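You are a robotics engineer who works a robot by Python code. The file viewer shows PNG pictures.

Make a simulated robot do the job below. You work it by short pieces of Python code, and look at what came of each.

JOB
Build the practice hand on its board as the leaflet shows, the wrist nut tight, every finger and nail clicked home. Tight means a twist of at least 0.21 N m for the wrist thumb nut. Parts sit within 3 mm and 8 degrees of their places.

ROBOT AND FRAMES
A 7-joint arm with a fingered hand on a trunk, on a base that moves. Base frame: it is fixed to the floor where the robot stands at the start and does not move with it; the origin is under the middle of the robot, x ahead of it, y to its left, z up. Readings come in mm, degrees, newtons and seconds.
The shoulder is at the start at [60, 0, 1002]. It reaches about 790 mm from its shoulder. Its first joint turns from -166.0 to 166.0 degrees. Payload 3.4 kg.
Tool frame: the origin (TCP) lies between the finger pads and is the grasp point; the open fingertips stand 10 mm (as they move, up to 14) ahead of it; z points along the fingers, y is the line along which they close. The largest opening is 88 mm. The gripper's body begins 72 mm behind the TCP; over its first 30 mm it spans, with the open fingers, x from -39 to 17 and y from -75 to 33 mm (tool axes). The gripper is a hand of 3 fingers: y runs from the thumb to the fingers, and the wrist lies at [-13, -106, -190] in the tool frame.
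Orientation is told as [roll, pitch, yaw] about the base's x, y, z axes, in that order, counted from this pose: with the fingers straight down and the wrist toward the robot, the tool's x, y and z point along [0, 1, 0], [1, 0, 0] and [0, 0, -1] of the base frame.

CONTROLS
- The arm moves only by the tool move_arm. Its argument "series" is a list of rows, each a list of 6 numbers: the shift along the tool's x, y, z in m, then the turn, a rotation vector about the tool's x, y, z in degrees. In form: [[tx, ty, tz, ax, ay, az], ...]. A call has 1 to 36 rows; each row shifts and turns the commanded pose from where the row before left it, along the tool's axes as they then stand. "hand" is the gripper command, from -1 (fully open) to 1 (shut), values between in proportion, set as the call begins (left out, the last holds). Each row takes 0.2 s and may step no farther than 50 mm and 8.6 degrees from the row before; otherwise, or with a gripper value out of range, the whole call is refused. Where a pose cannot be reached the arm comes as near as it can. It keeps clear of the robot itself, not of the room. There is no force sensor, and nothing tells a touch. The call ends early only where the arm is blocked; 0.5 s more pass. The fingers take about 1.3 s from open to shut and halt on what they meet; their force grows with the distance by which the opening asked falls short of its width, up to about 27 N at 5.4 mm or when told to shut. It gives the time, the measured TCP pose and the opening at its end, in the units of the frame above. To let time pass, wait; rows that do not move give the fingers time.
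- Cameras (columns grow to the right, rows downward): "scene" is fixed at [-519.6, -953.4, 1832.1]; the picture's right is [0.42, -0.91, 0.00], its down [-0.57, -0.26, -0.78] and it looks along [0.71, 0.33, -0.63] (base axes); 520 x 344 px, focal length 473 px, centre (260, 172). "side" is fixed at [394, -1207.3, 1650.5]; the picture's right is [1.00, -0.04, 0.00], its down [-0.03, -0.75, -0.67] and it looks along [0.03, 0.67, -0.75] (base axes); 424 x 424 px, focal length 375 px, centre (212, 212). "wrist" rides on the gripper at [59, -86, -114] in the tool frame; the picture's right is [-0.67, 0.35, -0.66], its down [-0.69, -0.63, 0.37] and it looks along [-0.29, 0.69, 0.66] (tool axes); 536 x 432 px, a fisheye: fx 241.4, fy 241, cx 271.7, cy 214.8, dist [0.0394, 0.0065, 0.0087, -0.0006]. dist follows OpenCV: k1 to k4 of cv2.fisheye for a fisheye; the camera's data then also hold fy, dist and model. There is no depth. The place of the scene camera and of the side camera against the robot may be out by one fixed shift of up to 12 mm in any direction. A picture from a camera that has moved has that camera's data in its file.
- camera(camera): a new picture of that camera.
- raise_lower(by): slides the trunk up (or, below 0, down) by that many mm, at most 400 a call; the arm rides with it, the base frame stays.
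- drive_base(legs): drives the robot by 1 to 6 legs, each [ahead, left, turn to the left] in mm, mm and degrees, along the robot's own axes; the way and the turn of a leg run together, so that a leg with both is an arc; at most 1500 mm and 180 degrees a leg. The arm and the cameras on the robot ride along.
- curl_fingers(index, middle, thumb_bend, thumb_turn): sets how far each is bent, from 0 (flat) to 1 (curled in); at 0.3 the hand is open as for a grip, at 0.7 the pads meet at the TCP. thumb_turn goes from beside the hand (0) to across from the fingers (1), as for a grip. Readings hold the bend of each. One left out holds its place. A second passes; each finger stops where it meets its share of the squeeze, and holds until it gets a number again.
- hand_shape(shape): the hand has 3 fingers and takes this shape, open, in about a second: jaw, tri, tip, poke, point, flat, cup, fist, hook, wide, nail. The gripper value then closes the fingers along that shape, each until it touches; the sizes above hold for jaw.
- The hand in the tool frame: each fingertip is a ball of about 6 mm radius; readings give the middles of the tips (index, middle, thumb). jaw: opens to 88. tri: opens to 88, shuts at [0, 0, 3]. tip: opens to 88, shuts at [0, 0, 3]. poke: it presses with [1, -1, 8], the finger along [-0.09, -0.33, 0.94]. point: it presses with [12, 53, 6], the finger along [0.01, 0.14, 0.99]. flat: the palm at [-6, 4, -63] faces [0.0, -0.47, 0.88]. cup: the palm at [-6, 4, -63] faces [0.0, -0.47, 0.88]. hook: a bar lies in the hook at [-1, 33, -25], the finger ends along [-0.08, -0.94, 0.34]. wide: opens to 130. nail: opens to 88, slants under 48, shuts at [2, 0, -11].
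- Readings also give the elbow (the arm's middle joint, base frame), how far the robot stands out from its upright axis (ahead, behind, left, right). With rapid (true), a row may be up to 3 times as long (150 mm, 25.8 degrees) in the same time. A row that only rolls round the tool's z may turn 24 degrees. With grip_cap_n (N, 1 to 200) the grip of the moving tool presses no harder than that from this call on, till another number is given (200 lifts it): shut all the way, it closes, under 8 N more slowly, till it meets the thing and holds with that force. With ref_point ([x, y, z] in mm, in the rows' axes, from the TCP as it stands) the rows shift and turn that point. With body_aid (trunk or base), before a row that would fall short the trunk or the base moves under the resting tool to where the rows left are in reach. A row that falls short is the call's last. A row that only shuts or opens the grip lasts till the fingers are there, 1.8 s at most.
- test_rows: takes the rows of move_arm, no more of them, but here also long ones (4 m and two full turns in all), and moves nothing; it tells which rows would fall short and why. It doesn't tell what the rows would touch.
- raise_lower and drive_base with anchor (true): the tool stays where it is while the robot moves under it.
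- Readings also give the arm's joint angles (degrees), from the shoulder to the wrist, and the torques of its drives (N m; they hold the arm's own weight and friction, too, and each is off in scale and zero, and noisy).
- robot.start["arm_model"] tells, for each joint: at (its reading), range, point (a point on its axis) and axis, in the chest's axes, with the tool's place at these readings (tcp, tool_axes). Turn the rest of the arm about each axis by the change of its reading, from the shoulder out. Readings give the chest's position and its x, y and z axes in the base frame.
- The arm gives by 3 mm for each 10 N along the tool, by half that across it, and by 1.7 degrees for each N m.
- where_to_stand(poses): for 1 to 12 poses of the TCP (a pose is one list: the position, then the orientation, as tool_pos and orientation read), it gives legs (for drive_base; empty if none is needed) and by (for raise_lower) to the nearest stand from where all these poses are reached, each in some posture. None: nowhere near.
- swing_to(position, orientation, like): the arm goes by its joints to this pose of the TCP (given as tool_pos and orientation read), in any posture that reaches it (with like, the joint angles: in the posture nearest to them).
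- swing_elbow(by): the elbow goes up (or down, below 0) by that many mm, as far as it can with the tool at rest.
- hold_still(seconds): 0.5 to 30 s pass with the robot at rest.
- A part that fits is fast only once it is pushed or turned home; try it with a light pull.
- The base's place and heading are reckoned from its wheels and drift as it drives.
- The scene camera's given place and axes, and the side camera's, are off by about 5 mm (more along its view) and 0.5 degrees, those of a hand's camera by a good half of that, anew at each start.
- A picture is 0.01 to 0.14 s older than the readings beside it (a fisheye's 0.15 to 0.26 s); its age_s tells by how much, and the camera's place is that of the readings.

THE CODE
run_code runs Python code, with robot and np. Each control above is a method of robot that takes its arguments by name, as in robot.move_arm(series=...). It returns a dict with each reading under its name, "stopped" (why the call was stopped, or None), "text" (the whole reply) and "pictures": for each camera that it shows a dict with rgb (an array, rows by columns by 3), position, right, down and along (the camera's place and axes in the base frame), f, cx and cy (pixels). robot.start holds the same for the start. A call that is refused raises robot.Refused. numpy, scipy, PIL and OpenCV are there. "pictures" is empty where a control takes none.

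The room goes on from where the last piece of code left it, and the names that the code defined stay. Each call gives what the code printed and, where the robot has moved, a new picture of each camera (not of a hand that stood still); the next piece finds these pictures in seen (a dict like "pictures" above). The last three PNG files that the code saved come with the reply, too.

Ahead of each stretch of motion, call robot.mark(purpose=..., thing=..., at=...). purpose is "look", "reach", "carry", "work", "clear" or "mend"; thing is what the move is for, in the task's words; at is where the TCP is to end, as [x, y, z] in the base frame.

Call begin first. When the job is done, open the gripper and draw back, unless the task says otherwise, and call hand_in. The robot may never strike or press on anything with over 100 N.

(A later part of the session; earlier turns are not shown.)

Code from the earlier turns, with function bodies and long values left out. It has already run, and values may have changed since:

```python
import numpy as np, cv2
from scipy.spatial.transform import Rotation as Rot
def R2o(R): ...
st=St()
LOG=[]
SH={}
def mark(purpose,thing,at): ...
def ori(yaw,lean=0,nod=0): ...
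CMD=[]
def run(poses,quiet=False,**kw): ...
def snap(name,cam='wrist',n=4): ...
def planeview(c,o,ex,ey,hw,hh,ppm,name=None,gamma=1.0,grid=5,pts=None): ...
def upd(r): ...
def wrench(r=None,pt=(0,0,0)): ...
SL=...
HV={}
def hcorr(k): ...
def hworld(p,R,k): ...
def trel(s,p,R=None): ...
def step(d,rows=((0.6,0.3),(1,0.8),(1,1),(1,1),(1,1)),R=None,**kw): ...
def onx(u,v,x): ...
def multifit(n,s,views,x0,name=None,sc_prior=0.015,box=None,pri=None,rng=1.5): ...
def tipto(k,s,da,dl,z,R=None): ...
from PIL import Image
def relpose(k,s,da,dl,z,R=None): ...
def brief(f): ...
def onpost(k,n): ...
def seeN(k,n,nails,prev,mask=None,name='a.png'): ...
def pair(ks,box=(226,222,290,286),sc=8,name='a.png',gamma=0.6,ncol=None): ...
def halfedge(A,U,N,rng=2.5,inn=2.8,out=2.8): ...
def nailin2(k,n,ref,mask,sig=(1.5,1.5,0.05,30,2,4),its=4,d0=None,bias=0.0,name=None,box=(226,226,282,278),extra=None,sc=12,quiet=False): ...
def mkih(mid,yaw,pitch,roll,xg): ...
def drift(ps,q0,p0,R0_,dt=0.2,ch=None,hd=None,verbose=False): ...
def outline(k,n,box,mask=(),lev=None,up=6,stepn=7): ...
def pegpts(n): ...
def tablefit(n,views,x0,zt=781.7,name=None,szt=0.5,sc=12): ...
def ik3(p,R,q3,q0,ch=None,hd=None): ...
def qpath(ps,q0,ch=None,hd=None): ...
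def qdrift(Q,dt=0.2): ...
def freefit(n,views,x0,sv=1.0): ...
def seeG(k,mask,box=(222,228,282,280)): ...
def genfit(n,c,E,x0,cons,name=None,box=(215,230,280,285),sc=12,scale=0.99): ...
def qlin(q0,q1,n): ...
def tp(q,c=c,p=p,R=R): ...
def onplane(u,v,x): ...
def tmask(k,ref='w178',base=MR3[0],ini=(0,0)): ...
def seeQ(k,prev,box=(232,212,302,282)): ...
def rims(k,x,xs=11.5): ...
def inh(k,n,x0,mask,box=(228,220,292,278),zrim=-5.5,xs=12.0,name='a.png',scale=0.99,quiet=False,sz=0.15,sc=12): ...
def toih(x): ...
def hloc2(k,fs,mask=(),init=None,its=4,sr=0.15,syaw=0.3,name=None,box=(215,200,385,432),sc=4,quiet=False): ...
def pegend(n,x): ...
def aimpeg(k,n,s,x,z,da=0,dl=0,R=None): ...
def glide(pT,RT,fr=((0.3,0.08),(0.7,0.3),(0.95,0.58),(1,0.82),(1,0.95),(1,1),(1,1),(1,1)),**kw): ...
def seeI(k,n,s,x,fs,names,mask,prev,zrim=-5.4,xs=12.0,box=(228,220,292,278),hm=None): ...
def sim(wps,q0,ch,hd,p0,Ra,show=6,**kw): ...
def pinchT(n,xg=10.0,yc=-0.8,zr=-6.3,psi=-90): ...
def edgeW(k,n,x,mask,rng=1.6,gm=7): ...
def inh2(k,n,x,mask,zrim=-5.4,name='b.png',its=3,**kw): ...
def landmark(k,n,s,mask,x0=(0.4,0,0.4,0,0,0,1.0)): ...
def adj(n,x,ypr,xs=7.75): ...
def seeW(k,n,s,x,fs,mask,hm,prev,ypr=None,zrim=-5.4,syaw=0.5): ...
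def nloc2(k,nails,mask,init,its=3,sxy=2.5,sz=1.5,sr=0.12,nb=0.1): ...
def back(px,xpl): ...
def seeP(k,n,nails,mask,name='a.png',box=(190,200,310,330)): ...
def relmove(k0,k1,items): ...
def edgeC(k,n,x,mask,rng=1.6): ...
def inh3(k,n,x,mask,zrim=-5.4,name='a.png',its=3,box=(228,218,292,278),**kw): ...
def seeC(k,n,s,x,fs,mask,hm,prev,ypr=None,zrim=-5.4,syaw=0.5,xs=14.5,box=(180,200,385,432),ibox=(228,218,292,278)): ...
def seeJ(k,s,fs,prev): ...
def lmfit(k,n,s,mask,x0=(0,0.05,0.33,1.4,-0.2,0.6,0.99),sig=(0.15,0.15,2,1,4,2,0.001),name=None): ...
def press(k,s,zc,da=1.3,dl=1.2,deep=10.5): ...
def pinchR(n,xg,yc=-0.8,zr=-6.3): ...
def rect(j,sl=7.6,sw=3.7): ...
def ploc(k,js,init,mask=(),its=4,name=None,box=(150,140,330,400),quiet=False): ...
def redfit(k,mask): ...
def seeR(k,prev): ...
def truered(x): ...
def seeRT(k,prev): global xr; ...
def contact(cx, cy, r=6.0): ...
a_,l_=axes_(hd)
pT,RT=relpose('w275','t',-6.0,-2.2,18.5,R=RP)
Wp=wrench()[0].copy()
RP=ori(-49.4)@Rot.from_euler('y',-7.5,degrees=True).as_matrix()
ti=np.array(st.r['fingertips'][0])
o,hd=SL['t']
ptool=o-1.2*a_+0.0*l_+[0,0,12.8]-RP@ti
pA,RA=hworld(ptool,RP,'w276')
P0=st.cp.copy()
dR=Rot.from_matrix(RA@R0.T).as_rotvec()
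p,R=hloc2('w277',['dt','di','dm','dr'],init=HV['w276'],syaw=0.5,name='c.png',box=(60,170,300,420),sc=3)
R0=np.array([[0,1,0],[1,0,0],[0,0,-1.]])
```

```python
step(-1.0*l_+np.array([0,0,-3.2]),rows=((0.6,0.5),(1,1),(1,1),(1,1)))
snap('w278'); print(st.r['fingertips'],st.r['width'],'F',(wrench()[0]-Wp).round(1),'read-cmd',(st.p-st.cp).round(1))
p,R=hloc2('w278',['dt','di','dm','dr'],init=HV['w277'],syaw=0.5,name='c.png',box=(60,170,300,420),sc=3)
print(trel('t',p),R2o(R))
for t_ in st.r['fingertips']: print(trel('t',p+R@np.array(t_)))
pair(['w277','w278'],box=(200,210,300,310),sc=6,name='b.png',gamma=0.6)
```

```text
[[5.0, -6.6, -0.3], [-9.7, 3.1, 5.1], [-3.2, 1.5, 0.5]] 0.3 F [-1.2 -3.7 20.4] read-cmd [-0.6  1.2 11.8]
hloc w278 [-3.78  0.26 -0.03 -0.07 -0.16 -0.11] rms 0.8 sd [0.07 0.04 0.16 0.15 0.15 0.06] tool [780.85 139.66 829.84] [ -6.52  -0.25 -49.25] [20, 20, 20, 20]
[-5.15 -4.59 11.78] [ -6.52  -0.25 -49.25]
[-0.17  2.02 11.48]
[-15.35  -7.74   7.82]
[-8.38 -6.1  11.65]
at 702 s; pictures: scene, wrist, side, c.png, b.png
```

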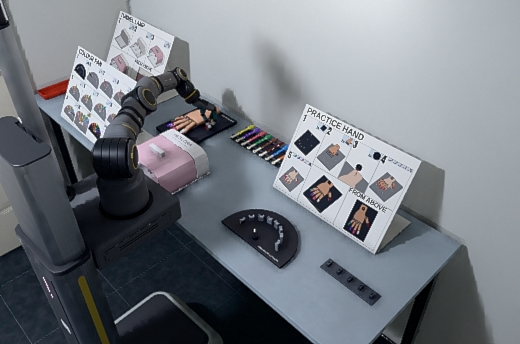

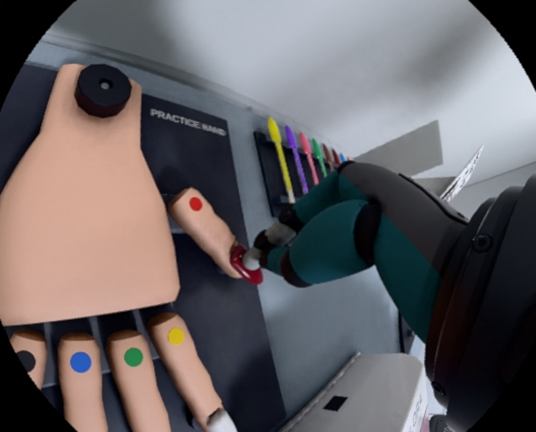

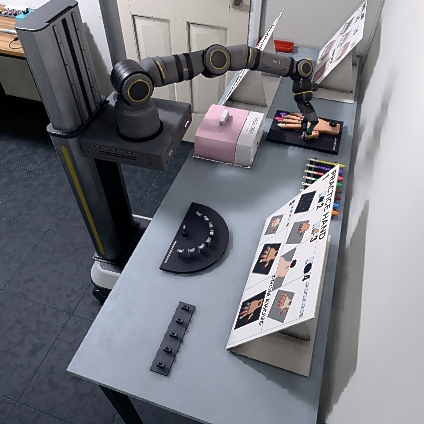

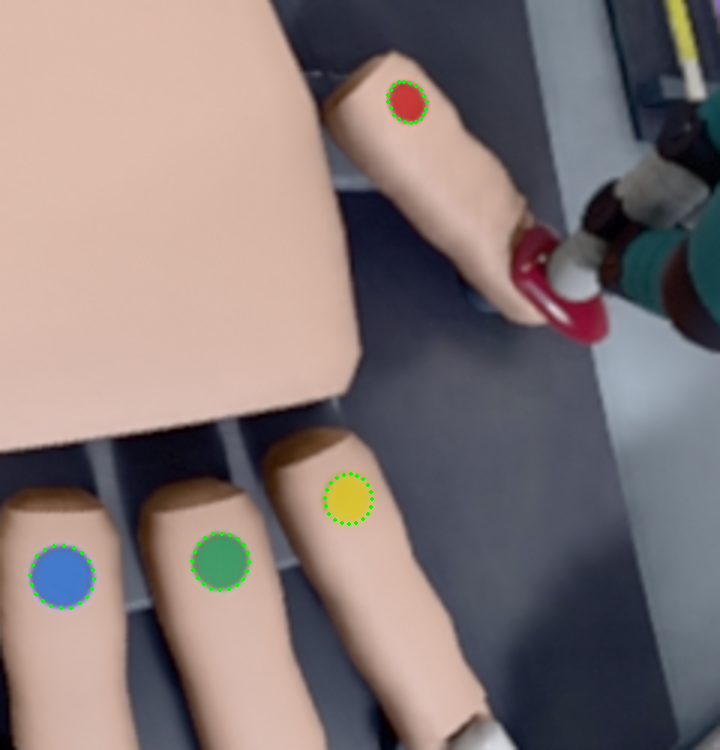

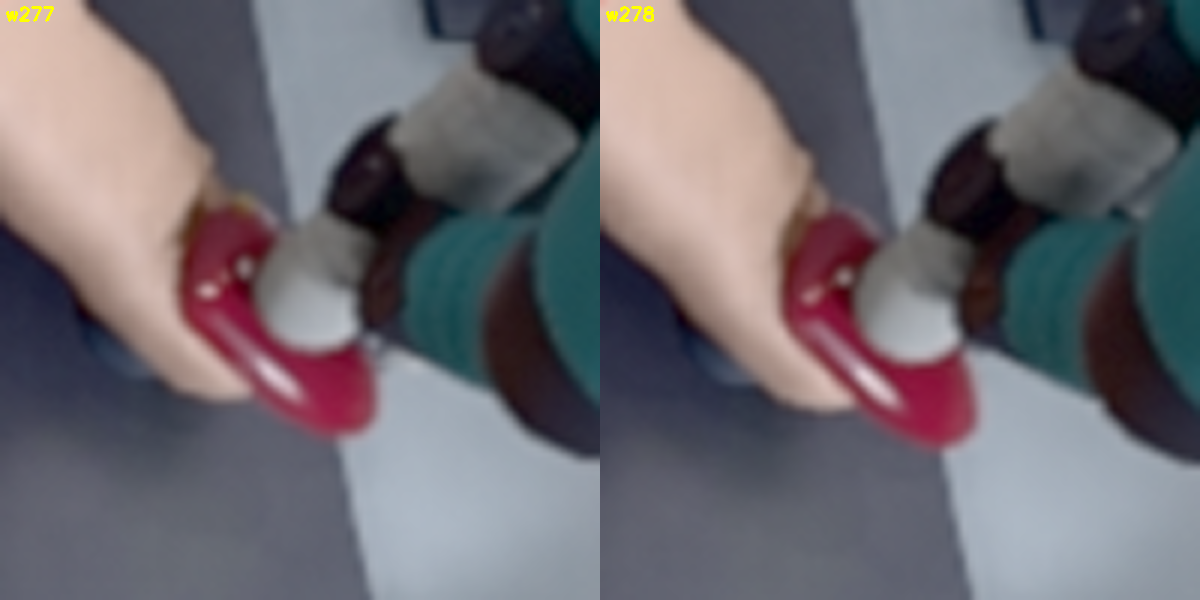

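```python
pT=SH['w275']['cp'].copy(); RT=SH['w275']['cR'].copy()
mark('clear','red nail (thumb)',pT)
Pa=st.cp.copy(); Ra=st.cR.copy()
run([(Pa+[0,0,z],Ra) for z in (5,11,17)],quiet=True)
glide(pT,RT,fr=((0.3,0.45),(0.7,0.8),(1,1),(1,1),(1,1)),hand=1-2*40/88)
snap('w279'); print(st.r['fingertips'],st.r['width'],'F',(wrench()[0]).round(1),'read-cmd',(st.p-st.cp).round(1))
p,R=hloc2('w279',['dt','di','dm','dr'],init=HV['w275'],syaw=0.5,name='c.png',box=(60,170,300,420),sc=3)
print(trel('t',p),R2o(R))
pair(['w275','w279'],box=(195,230,265,300),sc=9,name='b.png',gamma=0.6)
```

```text
[[6.8, 25.6, 3.1], [-9.8, 25.3, 3.5], [-0.1, -27.0, 2.8]] 39.3 F [-1.1 -0.5 -0.3] read-cmd [-0.7  1.2  0.5]
hloc w279 [-3.99  1.46  0.33 -0.1  -0.1  -0.11] rms 0.63 sd [0.09 0.08 0.19 0.16 0.15 0.05] tool [777.93 140.37 847.23] [ -0.05   0.18 -49.64] [20, 20, 20, 20]
[-6.91 -2.15 29.17] [ -0.05   0.18 -49.64]
at 705 s; pictures: scene, wrist, side, c.png, b.png
```

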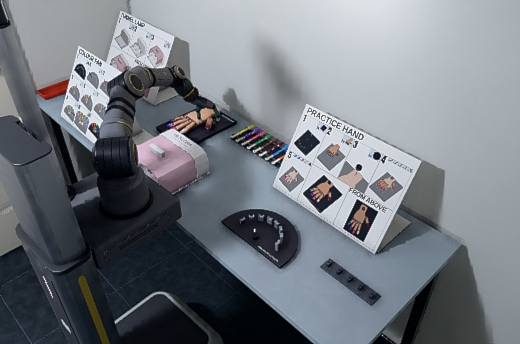

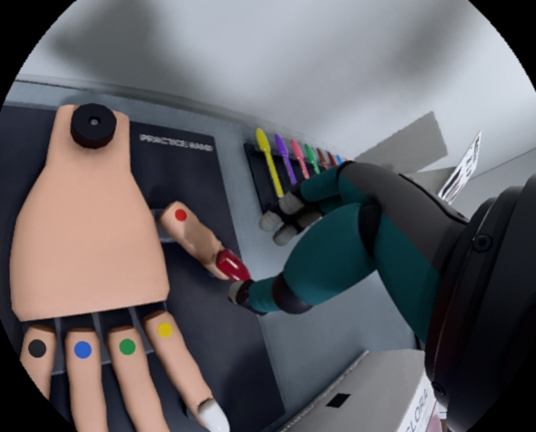

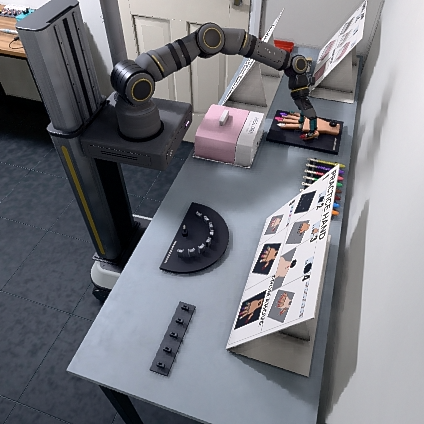

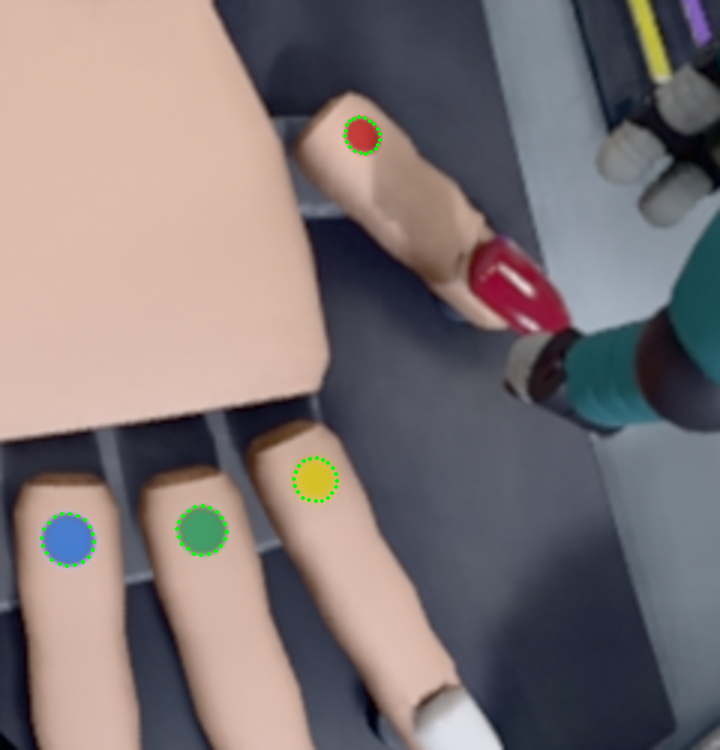

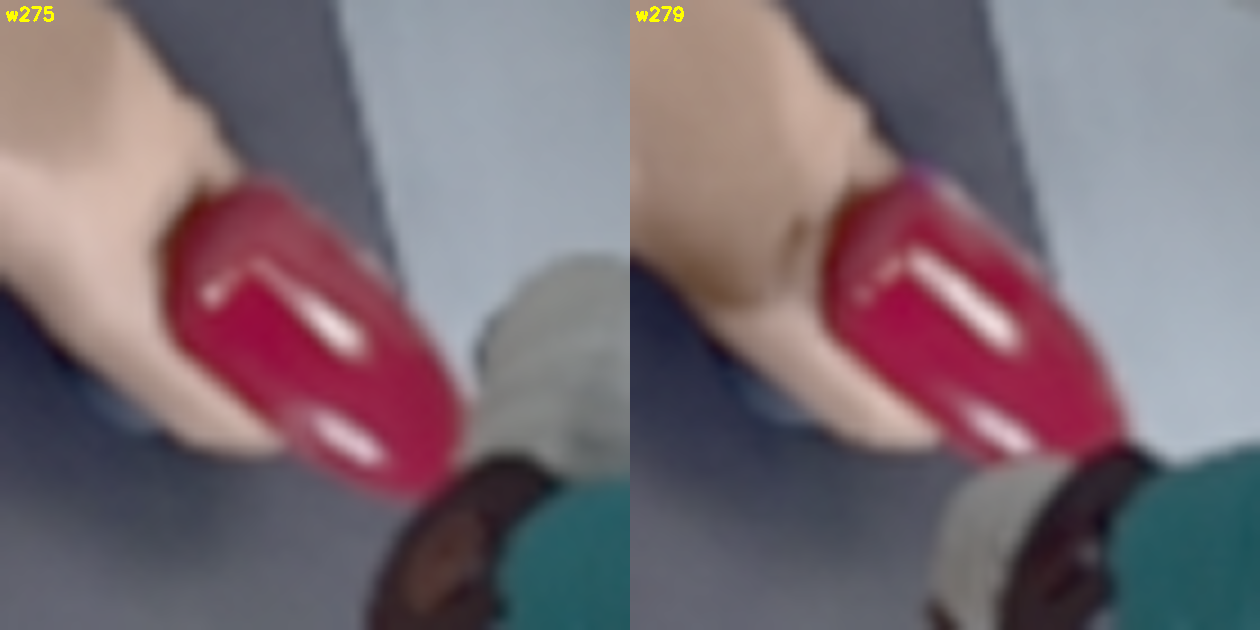

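```python
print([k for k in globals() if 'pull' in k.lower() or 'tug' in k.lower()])
print(len(LOG),len(CMD),type(LOG[-1]))
ks=[k for k in SH]
for k in ks:
    r=SH[k]['r']
    if 470<r['time_s']<600: print(k,r['time_s'],np.round(SH[k]['cp'],1),r['width'],np.round(r['fingertips'][0],0), wrench(r)[0].round(1))
```

```text
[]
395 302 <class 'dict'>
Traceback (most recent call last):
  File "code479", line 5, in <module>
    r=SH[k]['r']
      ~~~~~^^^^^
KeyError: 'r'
at 705 s; pictures: none, as the robot has not moved
```

```python
print(LOG[-1].keys())
import linecache
hits=[]
for kk,v in list(linecache.cache.items()):
    if kk.startswith('code') and len(v)==4:
        s=''.join(v[2])
        if 'mark(' in s and ('teal' in s): 
            for ln in v[2]:
                if 'mark(' in ln: hits.append((int(kk[4:]),ln.strip()[:150]))
for h in sorted(hits): print(h)
```

```text
dict_keys(['stopped', 'time_s', 'tool_pos', 'orientation', 'width', 'shape', 'bend', 'fingertips', 'joint angles', 'joint torques', 'elbow', "joints allow a turn about the tool's z of", 'trunk travel left (down, up)', 'robot x, y, heading', 'stands out', 'chest position', 'chest axes'])
(207, "mark('reach','teal nail',[589,-673,840])")
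(211, "mark('reach','teal nail',pg)")
(215, "mark('reach','teal nail',p+d)")
(216, "mark('mend','teal nail',st.cp+[0,0,2.7])")
(218, "mark('carry','teal nail',st.cp+[0,0,3])")
(220, "mark('mend','teal nail',p0+[0,0,-4.8])")
(224, "mark('reach','teal nail',st.cp)")
(225, "mark('carry','teal nail',[716,283,834])")
(226, "mark('carry','teal nail',ph)")
(231, "mark('mend','teal nail',pt)")
(235, "mark('mend','teal nail',st.cp)")
(258, "mark('mend','teal nail',putpose('teal',ihT,'l',7.05,roll=11)[0])")
(262, "mark('clear','teal nail',pp)")
(265, "mark('work','teal nail',pp-[0,0,6])")
(269, "mark('mend','teal nail',o+[0,0,28])")
(280, "mark('work','teal nail',pT-[0,0,4])")
(284, "mark('work','teal nail',P0+[0,0,pz])")
(289, "mark('clear','teal nail',wp[0][0])")
(289, "mark('reach','pink nail',pg)")
(431, "landmark(k,'purple','r',HJ); landmark(k,'white','i',HJ); landmark(k,'teal','l',HJ)")
(480, "if 'mark(' in ln: hits.append((int(kk[4:]),ln.strip()[:150]))")
(480, "if 'mark(' in s and ('teal' in s):")
at 705 s; pictures: none, as the robot has not moved
```

```python
hits=[]
for kk,v in list(linecache.cache.items()):
    if kk.startswith('code') and len(v)==4 and int(kk[4:])<207:
        for ln in v[2]:
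            if 'mark(' in ln: hits.append((int(kk[4:]),ln.strip()[:140]))
for h in sorted(hits,key=lambda h:h[0]): print(h)
```

```text
(7, 'def mark(purpose,thing,at): robot.mark(purpose=purpose,thing=thing,at=[float(round(a,1)) for a in TW.T@np.array(at,float)])')
(7, "mark('reach','palm',[378,-257,1053])")
(9, "mark('reach','palm',[462,-153,803])")
(20, "mark('carry','palm',[797,246,810])")
(27, "mark('mend','palm',pg)")
(33, "mark('carry','palm',toolfor([870,230,824],Rh,th)[0])")
(41, "mark('clear','palm',[848,233,862])")
(41, "mark('reach','wrist thumb nut',[NT[0],NT[1],791])")
(44, "mark('carry','wrist thumb nut',[870,230,846])")
(46, "mark('work','wrist thumb nut',nutpose(62,831)[0])")
(62, "mark('mend','wrist thumb nut',nutcmd(68,851.5)[0])")
(63, "mark('work','wrist thumb nut',nutcmd(68,846)[0])")
(73, "mark('work','wrist thumb nut',[862,250,845])")
(82, "mark('clear','wrist thumb nut',[868,236,880])")
(83, "mark('reach','index finger',pg)")
(90, "mark('reach','index finger',p)")
(93, "mark('carry','index finger',pS)")
(101, "mark('work','index finger',st.cp)")
(114, "mark('clear','index finger',st.cp+[0,0,20])")
(114, "mark('reach','index finger',p)")
(116, "mark('work','index finger',p+[0,0,-4])")
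(118, "mark('reach','index finger',p)")
(118, "mark('work','index finger',p+[0,0,6])")
(120, "mark('clear','index finger',st.cp+[0,0,30])")
(120, "mark('reach','thumb',gT)")
(126, "mark('carry','thumb',pS)")
(131, "mark('work','thumb',st.cp)")
(135, "mark('clear',label,st.cp+[0,0,rise])")
(135, "mark('work',label,p)")
(141, "mark('clear','thumb',pP+[0,0,35])")
(141, "mark('reach','middle finger',np.array([661,-724,793]))")
(145, "mark('reach','middle finger',p)")
(148, "mark('carry','middle finger',pS)")
(154, "mark('work','middle finger',st.cp)")
(164, "mark('clear',label,st.cp+[0,0,rise])")
(164, "mark('work',label,p)")
(166, "mark('clear','middle finger',pP+[0,0,25])")
(166, "mark('reach','ring finger',gR)")
(170, "mark('carry','ring finger',pH+[0,0,-7])")
(179, "mark('clear','ring finger',pP+[0,0,40])")
(179, "mark('reach','little finger',gL)")
(182, "mark('reach','little finger',gL)")
(189, "mark('carry','little finger',pH+[0,0,-8])")
(196, "mark('carry','little finger',st.cp+d+[0,0,-6])")
(198, "mark('work','little finger',st.cp+d+4*ka+[0,0,-8])")
(206, "mark('work','little finger',p0+[0,0,-3])")
(206, "mark('clear','little finger',[745,245,868])")
at 705 s; pictures: none, as the robot has not moved
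```

```python
Rg_=SH['w274']['cR'].copy(); pg_=SH['w274']['cp'].copy()
mark('reach','red nail (thumb)',pg_+[0,0,1])
upd(robot.hand_shape(shape='nail'))
pH_=pg_+[0,0,14]
glide(pH_,Rg_,fr=((0.2,0),(0.5,0.02),(0.8,0.08),(1,0.2),(1,0.4),(1,0.65),(1,0.88),(1,1),(1,1)),hand=1-2*20/88,grip_cap_n=2)
snap('w280'); print(st.r['fingertips'],st.r['width'],'F',(wrench()[0]).round(1),'read-cmd',(st.p-st.cp).round(1))
p,R=hloc2('w280',['dt','di','dm','dr'],init=HV['w274'],syaw=0.5,name='c.png',box=(60,170,300,420),sc=3)
print(trel('t',p),R2o(R),'wanted',[-9.45,-0.8,-4.5])
for t_ in st.r['fingertips']: print(trel('t',p+R@np.array(t_)))
```

```text
[[1.6, 15.6, -10.3], [-8.2, -3.4, -41.1], [1.3, -17.8, -11.3]] 20.8 F [-0.4  0.2 -0.3] read-cmd [-2.3  0.3  0.3]
hloc w280 [-4.31  1.96  0.44 -0.1  -0.05 -0.01] rms 0.7 sd [0.06 0.03 0.17 0.16 0.13 0.04] tool [774.45 139.64 826.32] [  1.02  -1.39 -51.22] [20, 20, 20, 20]
[-10.02  -0.44   8.26] [  1.02  -1.39 -51.22] wanted [-9.45, -0.8, -4.5]
[ -9.08 -15.83  18.96]
[-18.81   4.22  49.11]
[-8.36 17.58 19.14]
at 708 s; pictures: scene, wrist, side, c.png
```

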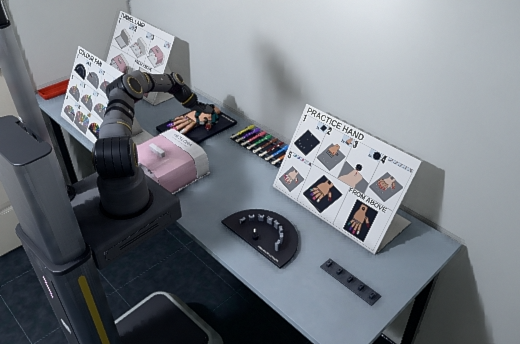

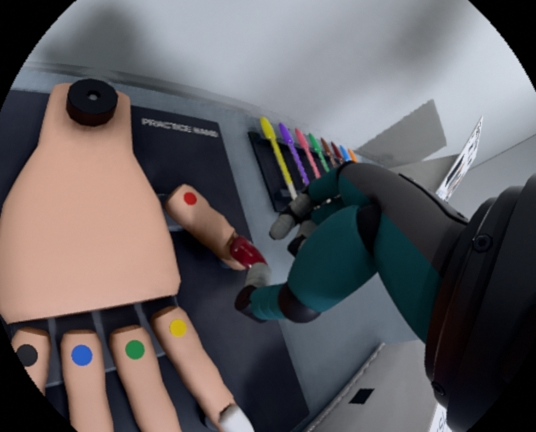

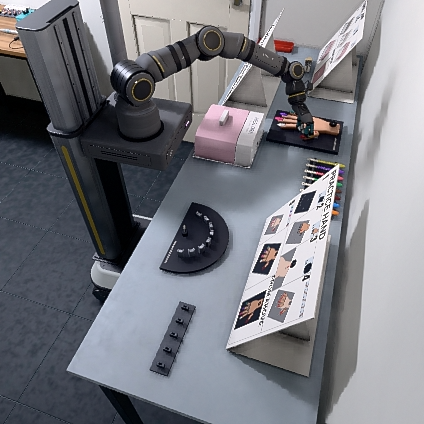

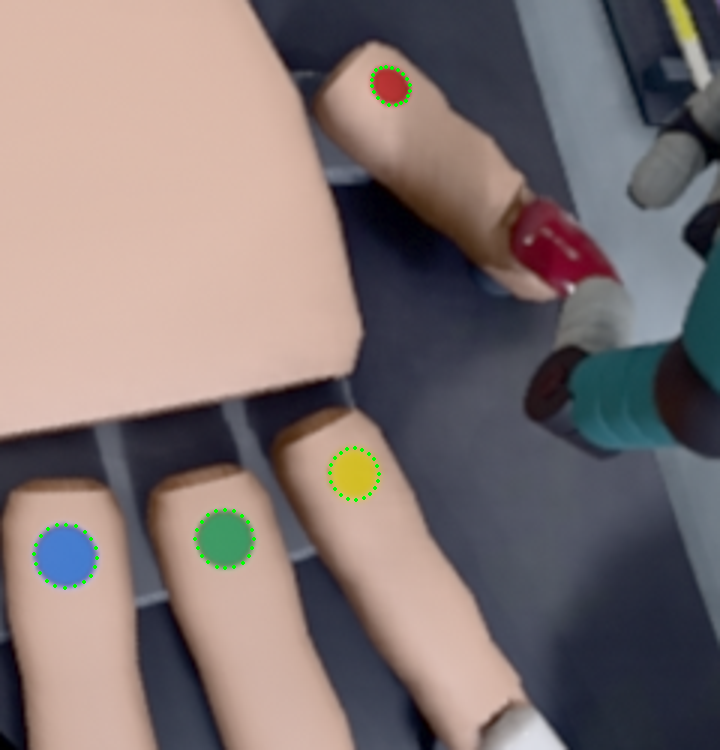

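```python
step(0.6*a_-0.1*l_+np.array([0,0,-12.9]),rows=((0.5,0.15),(1,0.45),(1,0.75),(1,0.93),(1,1),(1,1)))
snap('w281'); print(st.r['fingertips'],st.r['width'],'F',(wrench()[0]).round(1),'read-cmd',(st.p-st.cp).round(1))
p,R=hloc2('w281',['dt','di','dm','dr'],init=HV['w274'],syaw=0.5,name='c.png',box=(60,170,300,420),sc=3)
print(trel('t',p),R2o(R),'wanted',[-9.45,-0.8,-4.5])
ok=abs(trel('t',p)[2]+4.6)<0.7 and abs(trel('t',p)[1]+0.8)<1.2
if ok:
    run([(st.cp.copy(),st.cR.copy())]*6,quiet=True,hand=1-2*6.8/88,grip_cap_n=2.5)
    p,R=seeRT('w282','w274')
```

```text
[[2.2, 16.1, -10.2], [-7.7, -3.4, -39.9], [2.6, -16.5, -11.1]] 20.5 F [ 1.   1.  -0.5] read-cmd [-0.7  0.3  1.3]
hloc w281 [-4.29  2.    0.18 -0.14 -0.09  0.09] rms 0.86 sd [0.07 0.04 0.18 0.17 0.13 0.04] tool [775.59 139.42 813.75] [  1.14  -1.46 -51.24] [20, 20, 20, 20]
[-9.3  -1.35 -4.31] [  1.14  -1.46 -51.24] wanted [-9.45, -0.8, -4.5]
[[2.6, 10.6, -10.2], [-6.8, -2.4, -43.3], [1.5, -14.2, -11.5]] 10.5 read-cmd [-0.5  0.1  1.3] F [ 0.  -1.4 -0.6] t 711.4
w282 mid [ 3.93 -1.83 -4.7 ] peg end [10.66 -2.76 -0.2 ] yaw,pitch,roll [183.8  -2.8  -5.8] n 75 cost 19.1 sd [0.09 0.2  0.2  0.56 0.4  0.61]
hloc w282 [-5.08  1.53 -0.61 -0.12 -0.08 -0.08] rms 0.83 sd [0.06 0.04 0.17 0.16 0.12 0.04] tool [775.21 139.22 813.47] [  1.14  -1.5  -51.24] [20, 20, 20, 20]
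PEG END [ 0.67  0.64 -4.25] fixed grip [ 0.21 -0.28 -4.68] nail [ 0.47  0.52  0.6   0.65 -2.46 -1.4 ] located-cmd [-5.9  0.9  1.1]
at 711 s; pictures: scene, wrist, side, a.png, c.png, b.png
```

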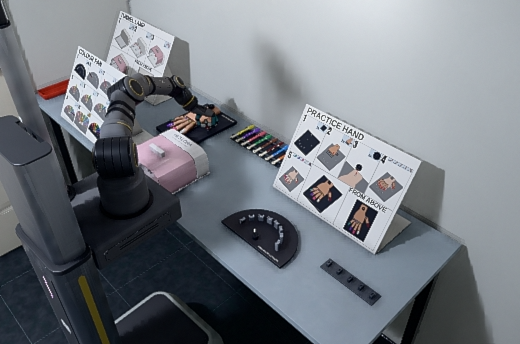

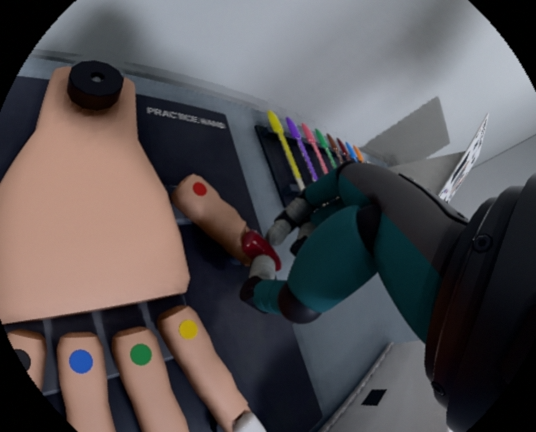

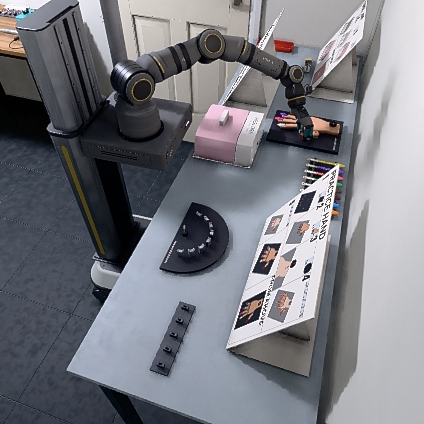

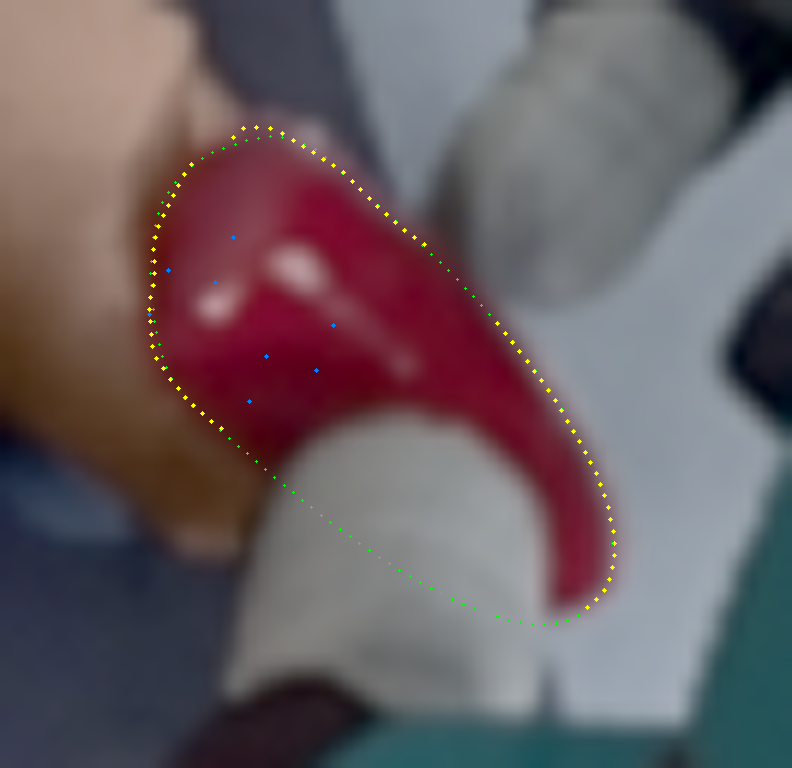

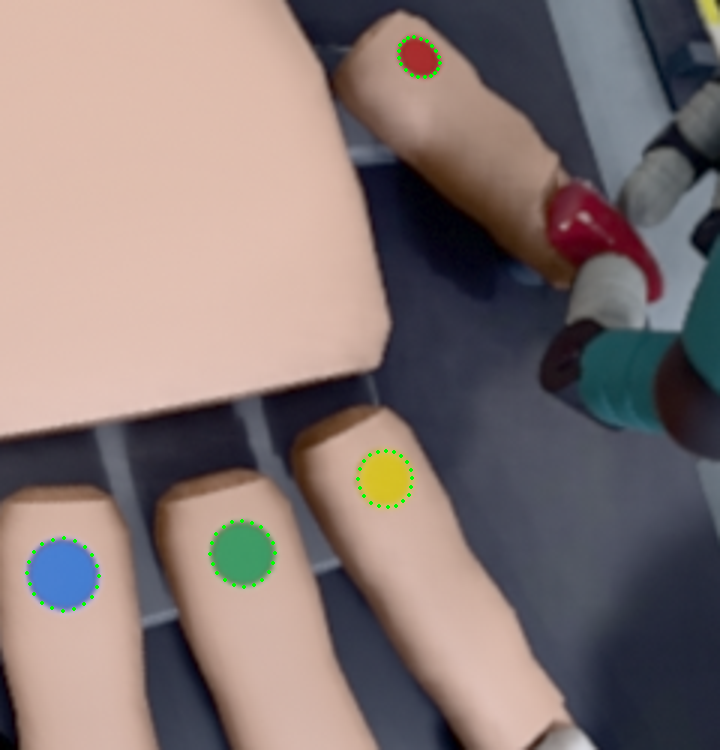

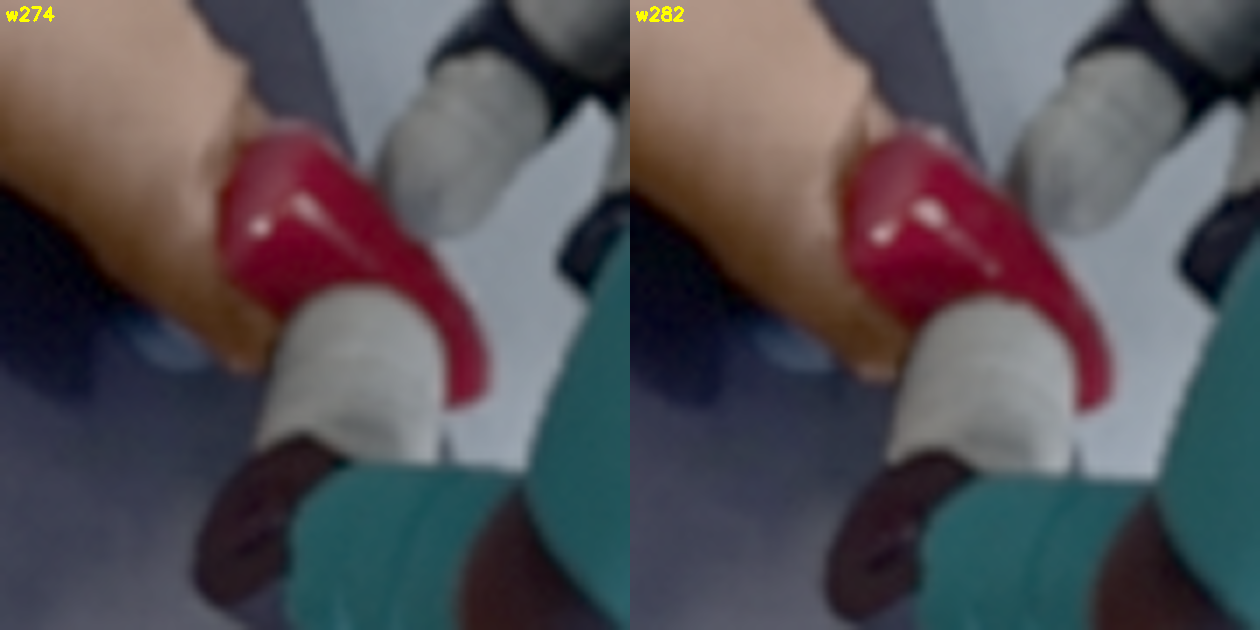

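```python
mark('work','red nail (thumb)',st.cp+[0,0,4.5])
step(np.array([0,0,4.5]),rows=((1,0.25),(1,0.55),(1,0.85),(1,1),(1,1),(1,1)))
snap('w283'); print(st.r['fingertips'],st.r['width'],'F',(wrench()[0]).round(1),'read-cmd',(st.p-st.cp).round(1))
p,R=hloc2('w283',['dt','di','dm','dr'],init=HV['w282'],syaw=0.5,name='c.png',box=(60,170,300,420),sc=3)
print(trel('t',p),R2o(R))
pair(['w282','w283'],box=(212,212,302,302),sc=7,name='b.png',gamma=0.6)
o,hd=SL['t']; ims=[np.array(planeview(hcorr(k),o+[0,0,1.5]-6*a_,a_,l_,20,14,14,None,gamma=0.55,grid=5)) for k in ('w282','w283')]
Image.fromarray(np.hstack(ims)).save('a.png')
```

```text
[[2.6, 9.4, -9.6], [-6.8, -2.4, -43.3], [1.5, -14.2, -11.5]] 10.5 F [ 0.5  0.5 -0.1] read-cmd [-2.4  0.8  0.3]
hloc w283 [-4.43  2.47  0.12 -0.09 -0.06  0.06] rms 0.75 sd [0.06 0.03 0.17 0.15 0.12 0.04] tool [774.55 140.59 817.42] [  1.09  -1.38 -51.21] [20, 20, 20, 20]
[-9.32  0.21 -0.64] [  1.09  -1.38 -51.21]
at 713 s; pictures: scene, wrist, side, c.png, b.png, a.png
```

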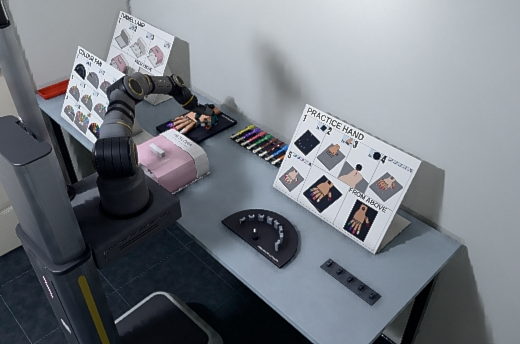

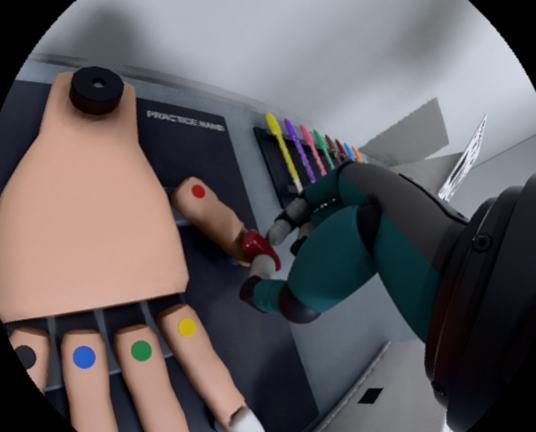

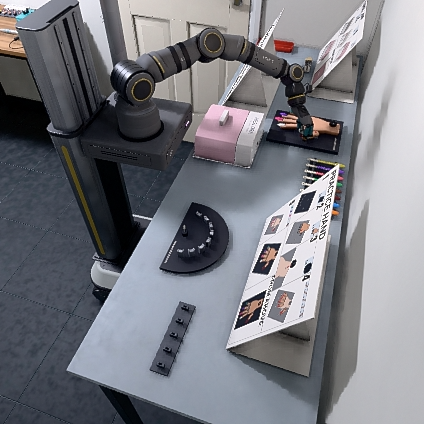

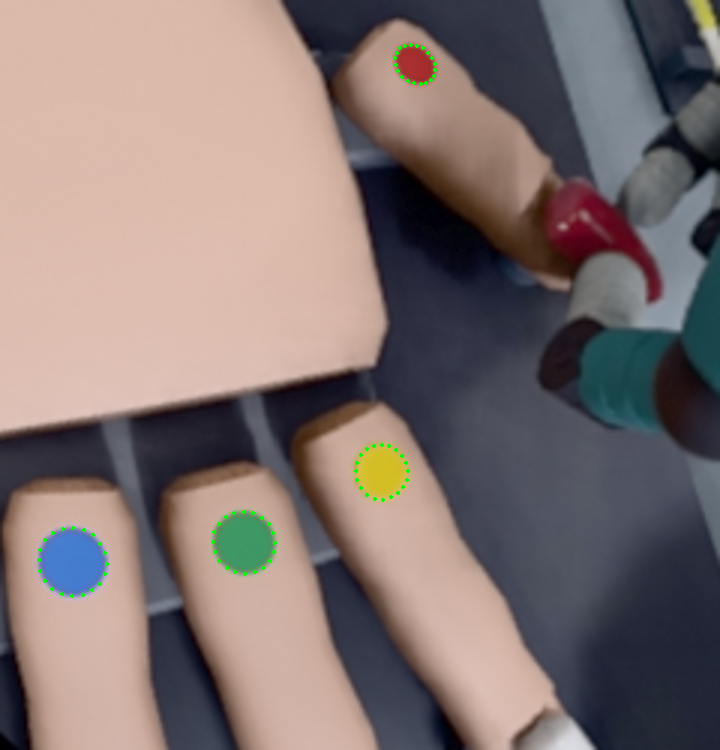

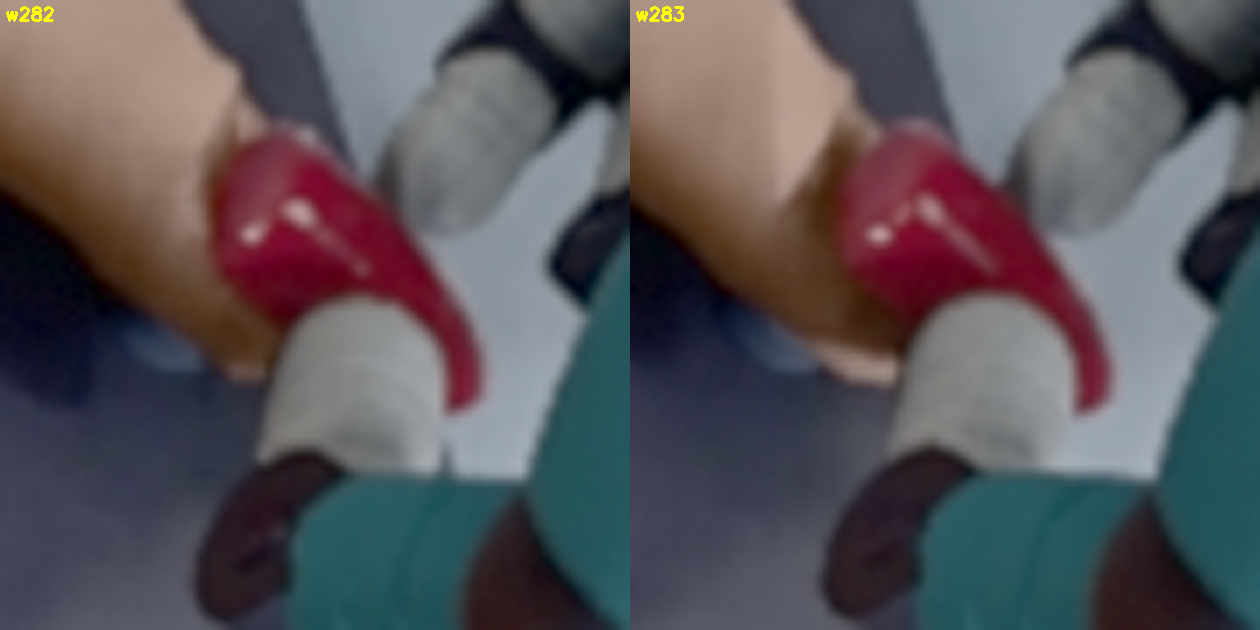

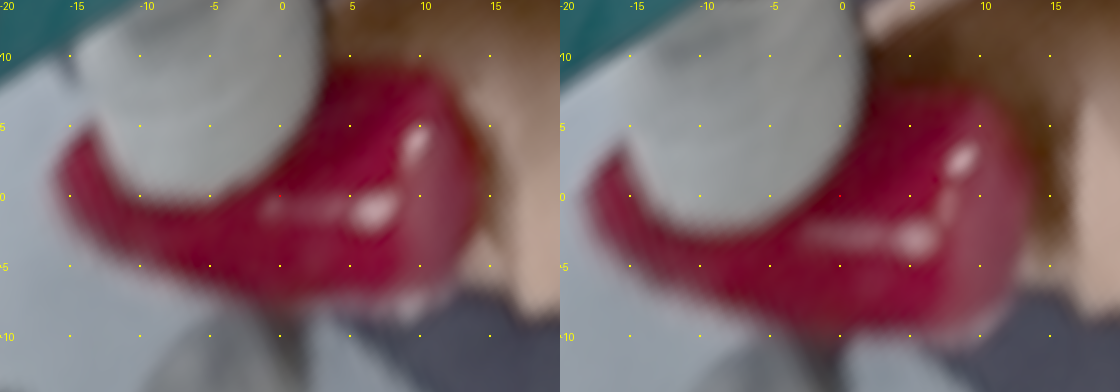

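```python
p,R=seeRT('w284','w282')
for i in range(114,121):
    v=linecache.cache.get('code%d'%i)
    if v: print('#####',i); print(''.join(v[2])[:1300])
```

```text
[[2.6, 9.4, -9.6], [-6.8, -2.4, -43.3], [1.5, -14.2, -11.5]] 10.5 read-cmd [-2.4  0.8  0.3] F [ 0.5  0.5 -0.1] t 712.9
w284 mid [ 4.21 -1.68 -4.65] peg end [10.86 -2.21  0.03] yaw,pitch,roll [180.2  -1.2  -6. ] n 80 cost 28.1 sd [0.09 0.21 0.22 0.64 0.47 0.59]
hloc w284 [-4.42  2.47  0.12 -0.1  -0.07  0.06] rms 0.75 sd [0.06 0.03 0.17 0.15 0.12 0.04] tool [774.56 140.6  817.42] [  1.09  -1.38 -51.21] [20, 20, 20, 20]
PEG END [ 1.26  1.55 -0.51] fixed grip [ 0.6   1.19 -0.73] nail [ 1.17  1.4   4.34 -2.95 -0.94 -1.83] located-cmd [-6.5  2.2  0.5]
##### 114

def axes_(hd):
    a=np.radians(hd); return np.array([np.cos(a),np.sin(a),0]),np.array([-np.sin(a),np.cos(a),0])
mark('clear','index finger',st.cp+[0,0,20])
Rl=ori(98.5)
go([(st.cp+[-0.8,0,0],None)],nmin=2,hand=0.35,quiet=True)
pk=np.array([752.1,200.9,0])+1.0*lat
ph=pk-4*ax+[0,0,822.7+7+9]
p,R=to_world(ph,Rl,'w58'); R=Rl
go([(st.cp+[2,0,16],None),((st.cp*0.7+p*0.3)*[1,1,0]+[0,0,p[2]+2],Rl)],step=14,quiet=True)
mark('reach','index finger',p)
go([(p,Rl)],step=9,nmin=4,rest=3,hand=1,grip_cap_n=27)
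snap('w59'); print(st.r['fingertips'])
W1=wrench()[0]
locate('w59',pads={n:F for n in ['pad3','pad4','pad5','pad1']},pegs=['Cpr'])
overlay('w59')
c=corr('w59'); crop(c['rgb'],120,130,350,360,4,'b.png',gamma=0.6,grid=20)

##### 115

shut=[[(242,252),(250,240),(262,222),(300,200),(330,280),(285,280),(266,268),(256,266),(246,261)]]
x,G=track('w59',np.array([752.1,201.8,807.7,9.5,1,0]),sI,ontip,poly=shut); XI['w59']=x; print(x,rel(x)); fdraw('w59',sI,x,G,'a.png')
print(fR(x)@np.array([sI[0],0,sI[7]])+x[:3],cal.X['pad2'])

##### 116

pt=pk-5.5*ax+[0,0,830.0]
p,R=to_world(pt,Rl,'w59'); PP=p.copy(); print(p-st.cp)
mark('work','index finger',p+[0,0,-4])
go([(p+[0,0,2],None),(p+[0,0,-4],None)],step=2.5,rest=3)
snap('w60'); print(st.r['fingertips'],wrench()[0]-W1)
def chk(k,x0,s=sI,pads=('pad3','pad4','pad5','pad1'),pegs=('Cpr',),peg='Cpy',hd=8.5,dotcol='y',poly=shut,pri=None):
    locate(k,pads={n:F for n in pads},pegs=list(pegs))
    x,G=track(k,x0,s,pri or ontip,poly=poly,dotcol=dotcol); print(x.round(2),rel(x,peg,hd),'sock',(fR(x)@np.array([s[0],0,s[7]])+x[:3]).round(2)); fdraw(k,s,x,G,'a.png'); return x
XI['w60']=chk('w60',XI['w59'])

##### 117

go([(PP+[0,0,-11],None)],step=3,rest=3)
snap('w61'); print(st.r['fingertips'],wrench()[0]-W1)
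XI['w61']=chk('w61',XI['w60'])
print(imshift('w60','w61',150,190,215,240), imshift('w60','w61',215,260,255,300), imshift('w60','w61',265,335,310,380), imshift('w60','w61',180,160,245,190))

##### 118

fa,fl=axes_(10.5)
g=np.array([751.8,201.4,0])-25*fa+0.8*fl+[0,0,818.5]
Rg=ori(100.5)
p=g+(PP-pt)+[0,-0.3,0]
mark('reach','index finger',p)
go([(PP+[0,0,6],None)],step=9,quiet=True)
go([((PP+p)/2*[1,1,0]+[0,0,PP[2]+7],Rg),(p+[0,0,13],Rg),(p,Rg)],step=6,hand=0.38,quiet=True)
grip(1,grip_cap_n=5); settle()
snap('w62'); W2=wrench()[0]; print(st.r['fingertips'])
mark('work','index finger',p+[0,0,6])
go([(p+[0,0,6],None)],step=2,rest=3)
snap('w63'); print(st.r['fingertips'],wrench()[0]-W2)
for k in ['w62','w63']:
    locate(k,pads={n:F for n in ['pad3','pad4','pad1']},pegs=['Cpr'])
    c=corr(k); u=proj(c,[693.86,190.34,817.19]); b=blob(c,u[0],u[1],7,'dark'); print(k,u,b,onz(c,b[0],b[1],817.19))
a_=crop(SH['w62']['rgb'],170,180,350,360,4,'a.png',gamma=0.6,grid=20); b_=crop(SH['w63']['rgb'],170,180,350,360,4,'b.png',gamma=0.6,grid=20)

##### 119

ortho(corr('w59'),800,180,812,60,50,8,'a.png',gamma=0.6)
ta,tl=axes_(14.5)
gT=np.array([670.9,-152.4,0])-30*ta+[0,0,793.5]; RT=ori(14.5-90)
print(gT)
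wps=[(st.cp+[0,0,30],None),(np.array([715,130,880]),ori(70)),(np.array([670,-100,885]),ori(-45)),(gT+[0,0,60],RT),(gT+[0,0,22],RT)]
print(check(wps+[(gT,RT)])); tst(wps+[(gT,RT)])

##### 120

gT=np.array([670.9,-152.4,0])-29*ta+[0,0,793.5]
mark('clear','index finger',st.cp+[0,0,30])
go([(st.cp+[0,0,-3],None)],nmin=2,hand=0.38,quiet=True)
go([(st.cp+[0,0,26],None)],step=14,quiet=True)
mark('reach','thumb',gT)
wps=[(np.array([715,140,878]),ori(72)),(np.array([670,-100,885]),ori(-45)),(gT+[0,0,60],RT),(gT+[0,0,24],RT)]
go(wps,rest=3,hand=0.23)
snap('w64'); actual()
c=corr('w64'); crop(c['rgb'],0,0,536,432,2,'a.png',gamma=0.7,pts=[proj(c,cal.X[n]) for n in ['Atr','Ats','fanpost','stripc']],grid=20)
at 713 s; pictures: a.png, c.png, b.png
```

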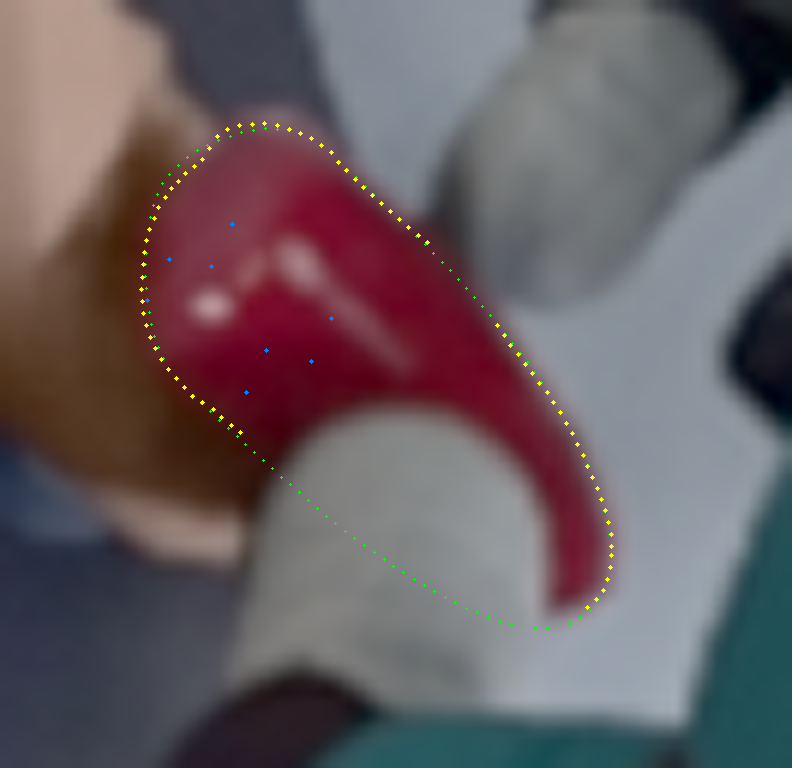

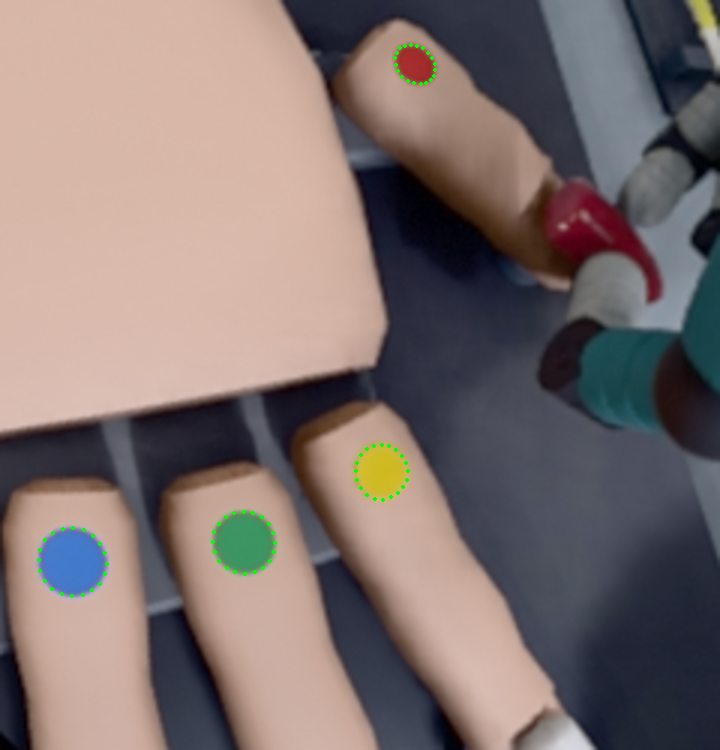

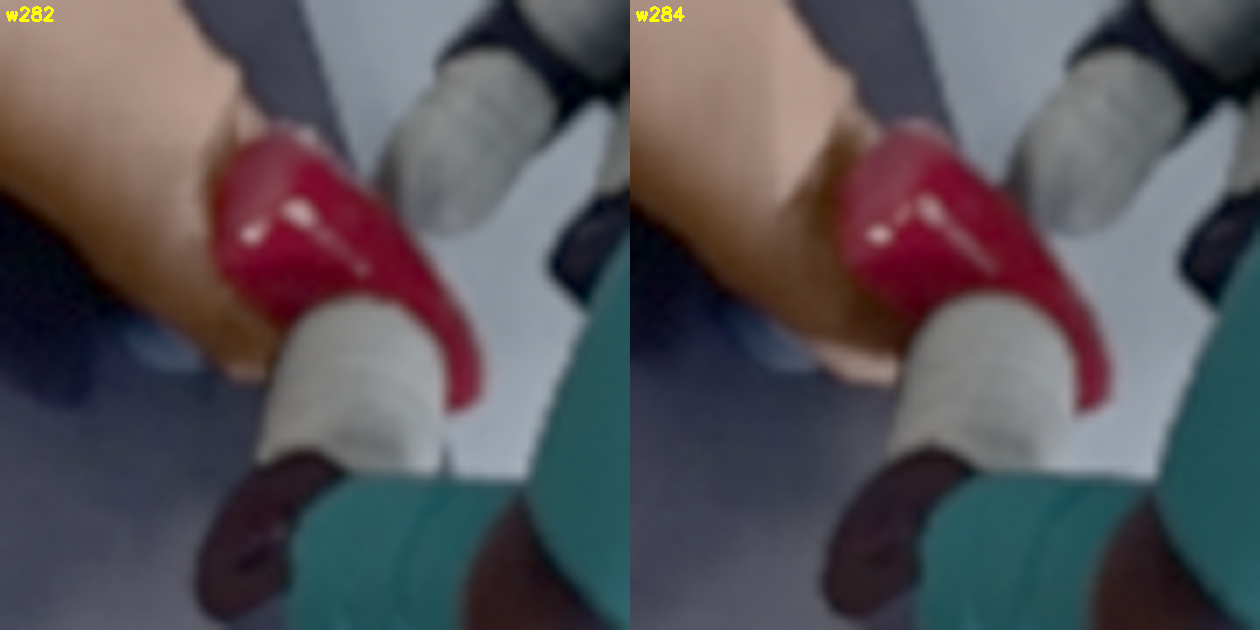

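```python
mark('mend','red nail (thumb)',st.cp+[0,0,-5])
step(-0.6*a_-1.1*l_+np.array([0,0,0.0]),rows=((0.5,1),(1,1),(1,1),(1,1)),hand=1-2*6.8/88,grip_cap_n=8)
p,R=seeRT('w285','w284')
```

```text
[[1.5, 9.7, -10.1], [-7.2, -2.8, -48.4], [1.5, -14.2, -11.5]] 8.8 read-cmd [-1.9  0.1  1. ] F [-0.6 -0.3  0.5] t 714.0
w285 mid [ 4.37 -2.42 -4.69] peg end [11.09 -3.1  -0.13] yaw,pitch,roll [180.9  -2.2  -6.8] n 82 cost 22.1 sd [0.09 0.21 0.21 0.63 0.44 0.56]
hloc w285 [-4.63  1.41 -0.34 -0.12 -0.07 -0.03] rms 0.82 sd [0.06 0.03 0.18 0.16 0.13 0.04] tool [775.12 138.73 818.31] [  1.09  -1.44 -51.24] [20, 20, 20, 20]
PEG END [0.72 0.65 0.52] fixed grip [-0.18 -0.59  0.16] nail [ 0.55  0.44  5.36 -2.24 -1.88 -2.57] located-cmd [-6.2  1.6  1.4]
at 714 s; pictures: scene, wrist, side, a.png, c.png, b.png
```

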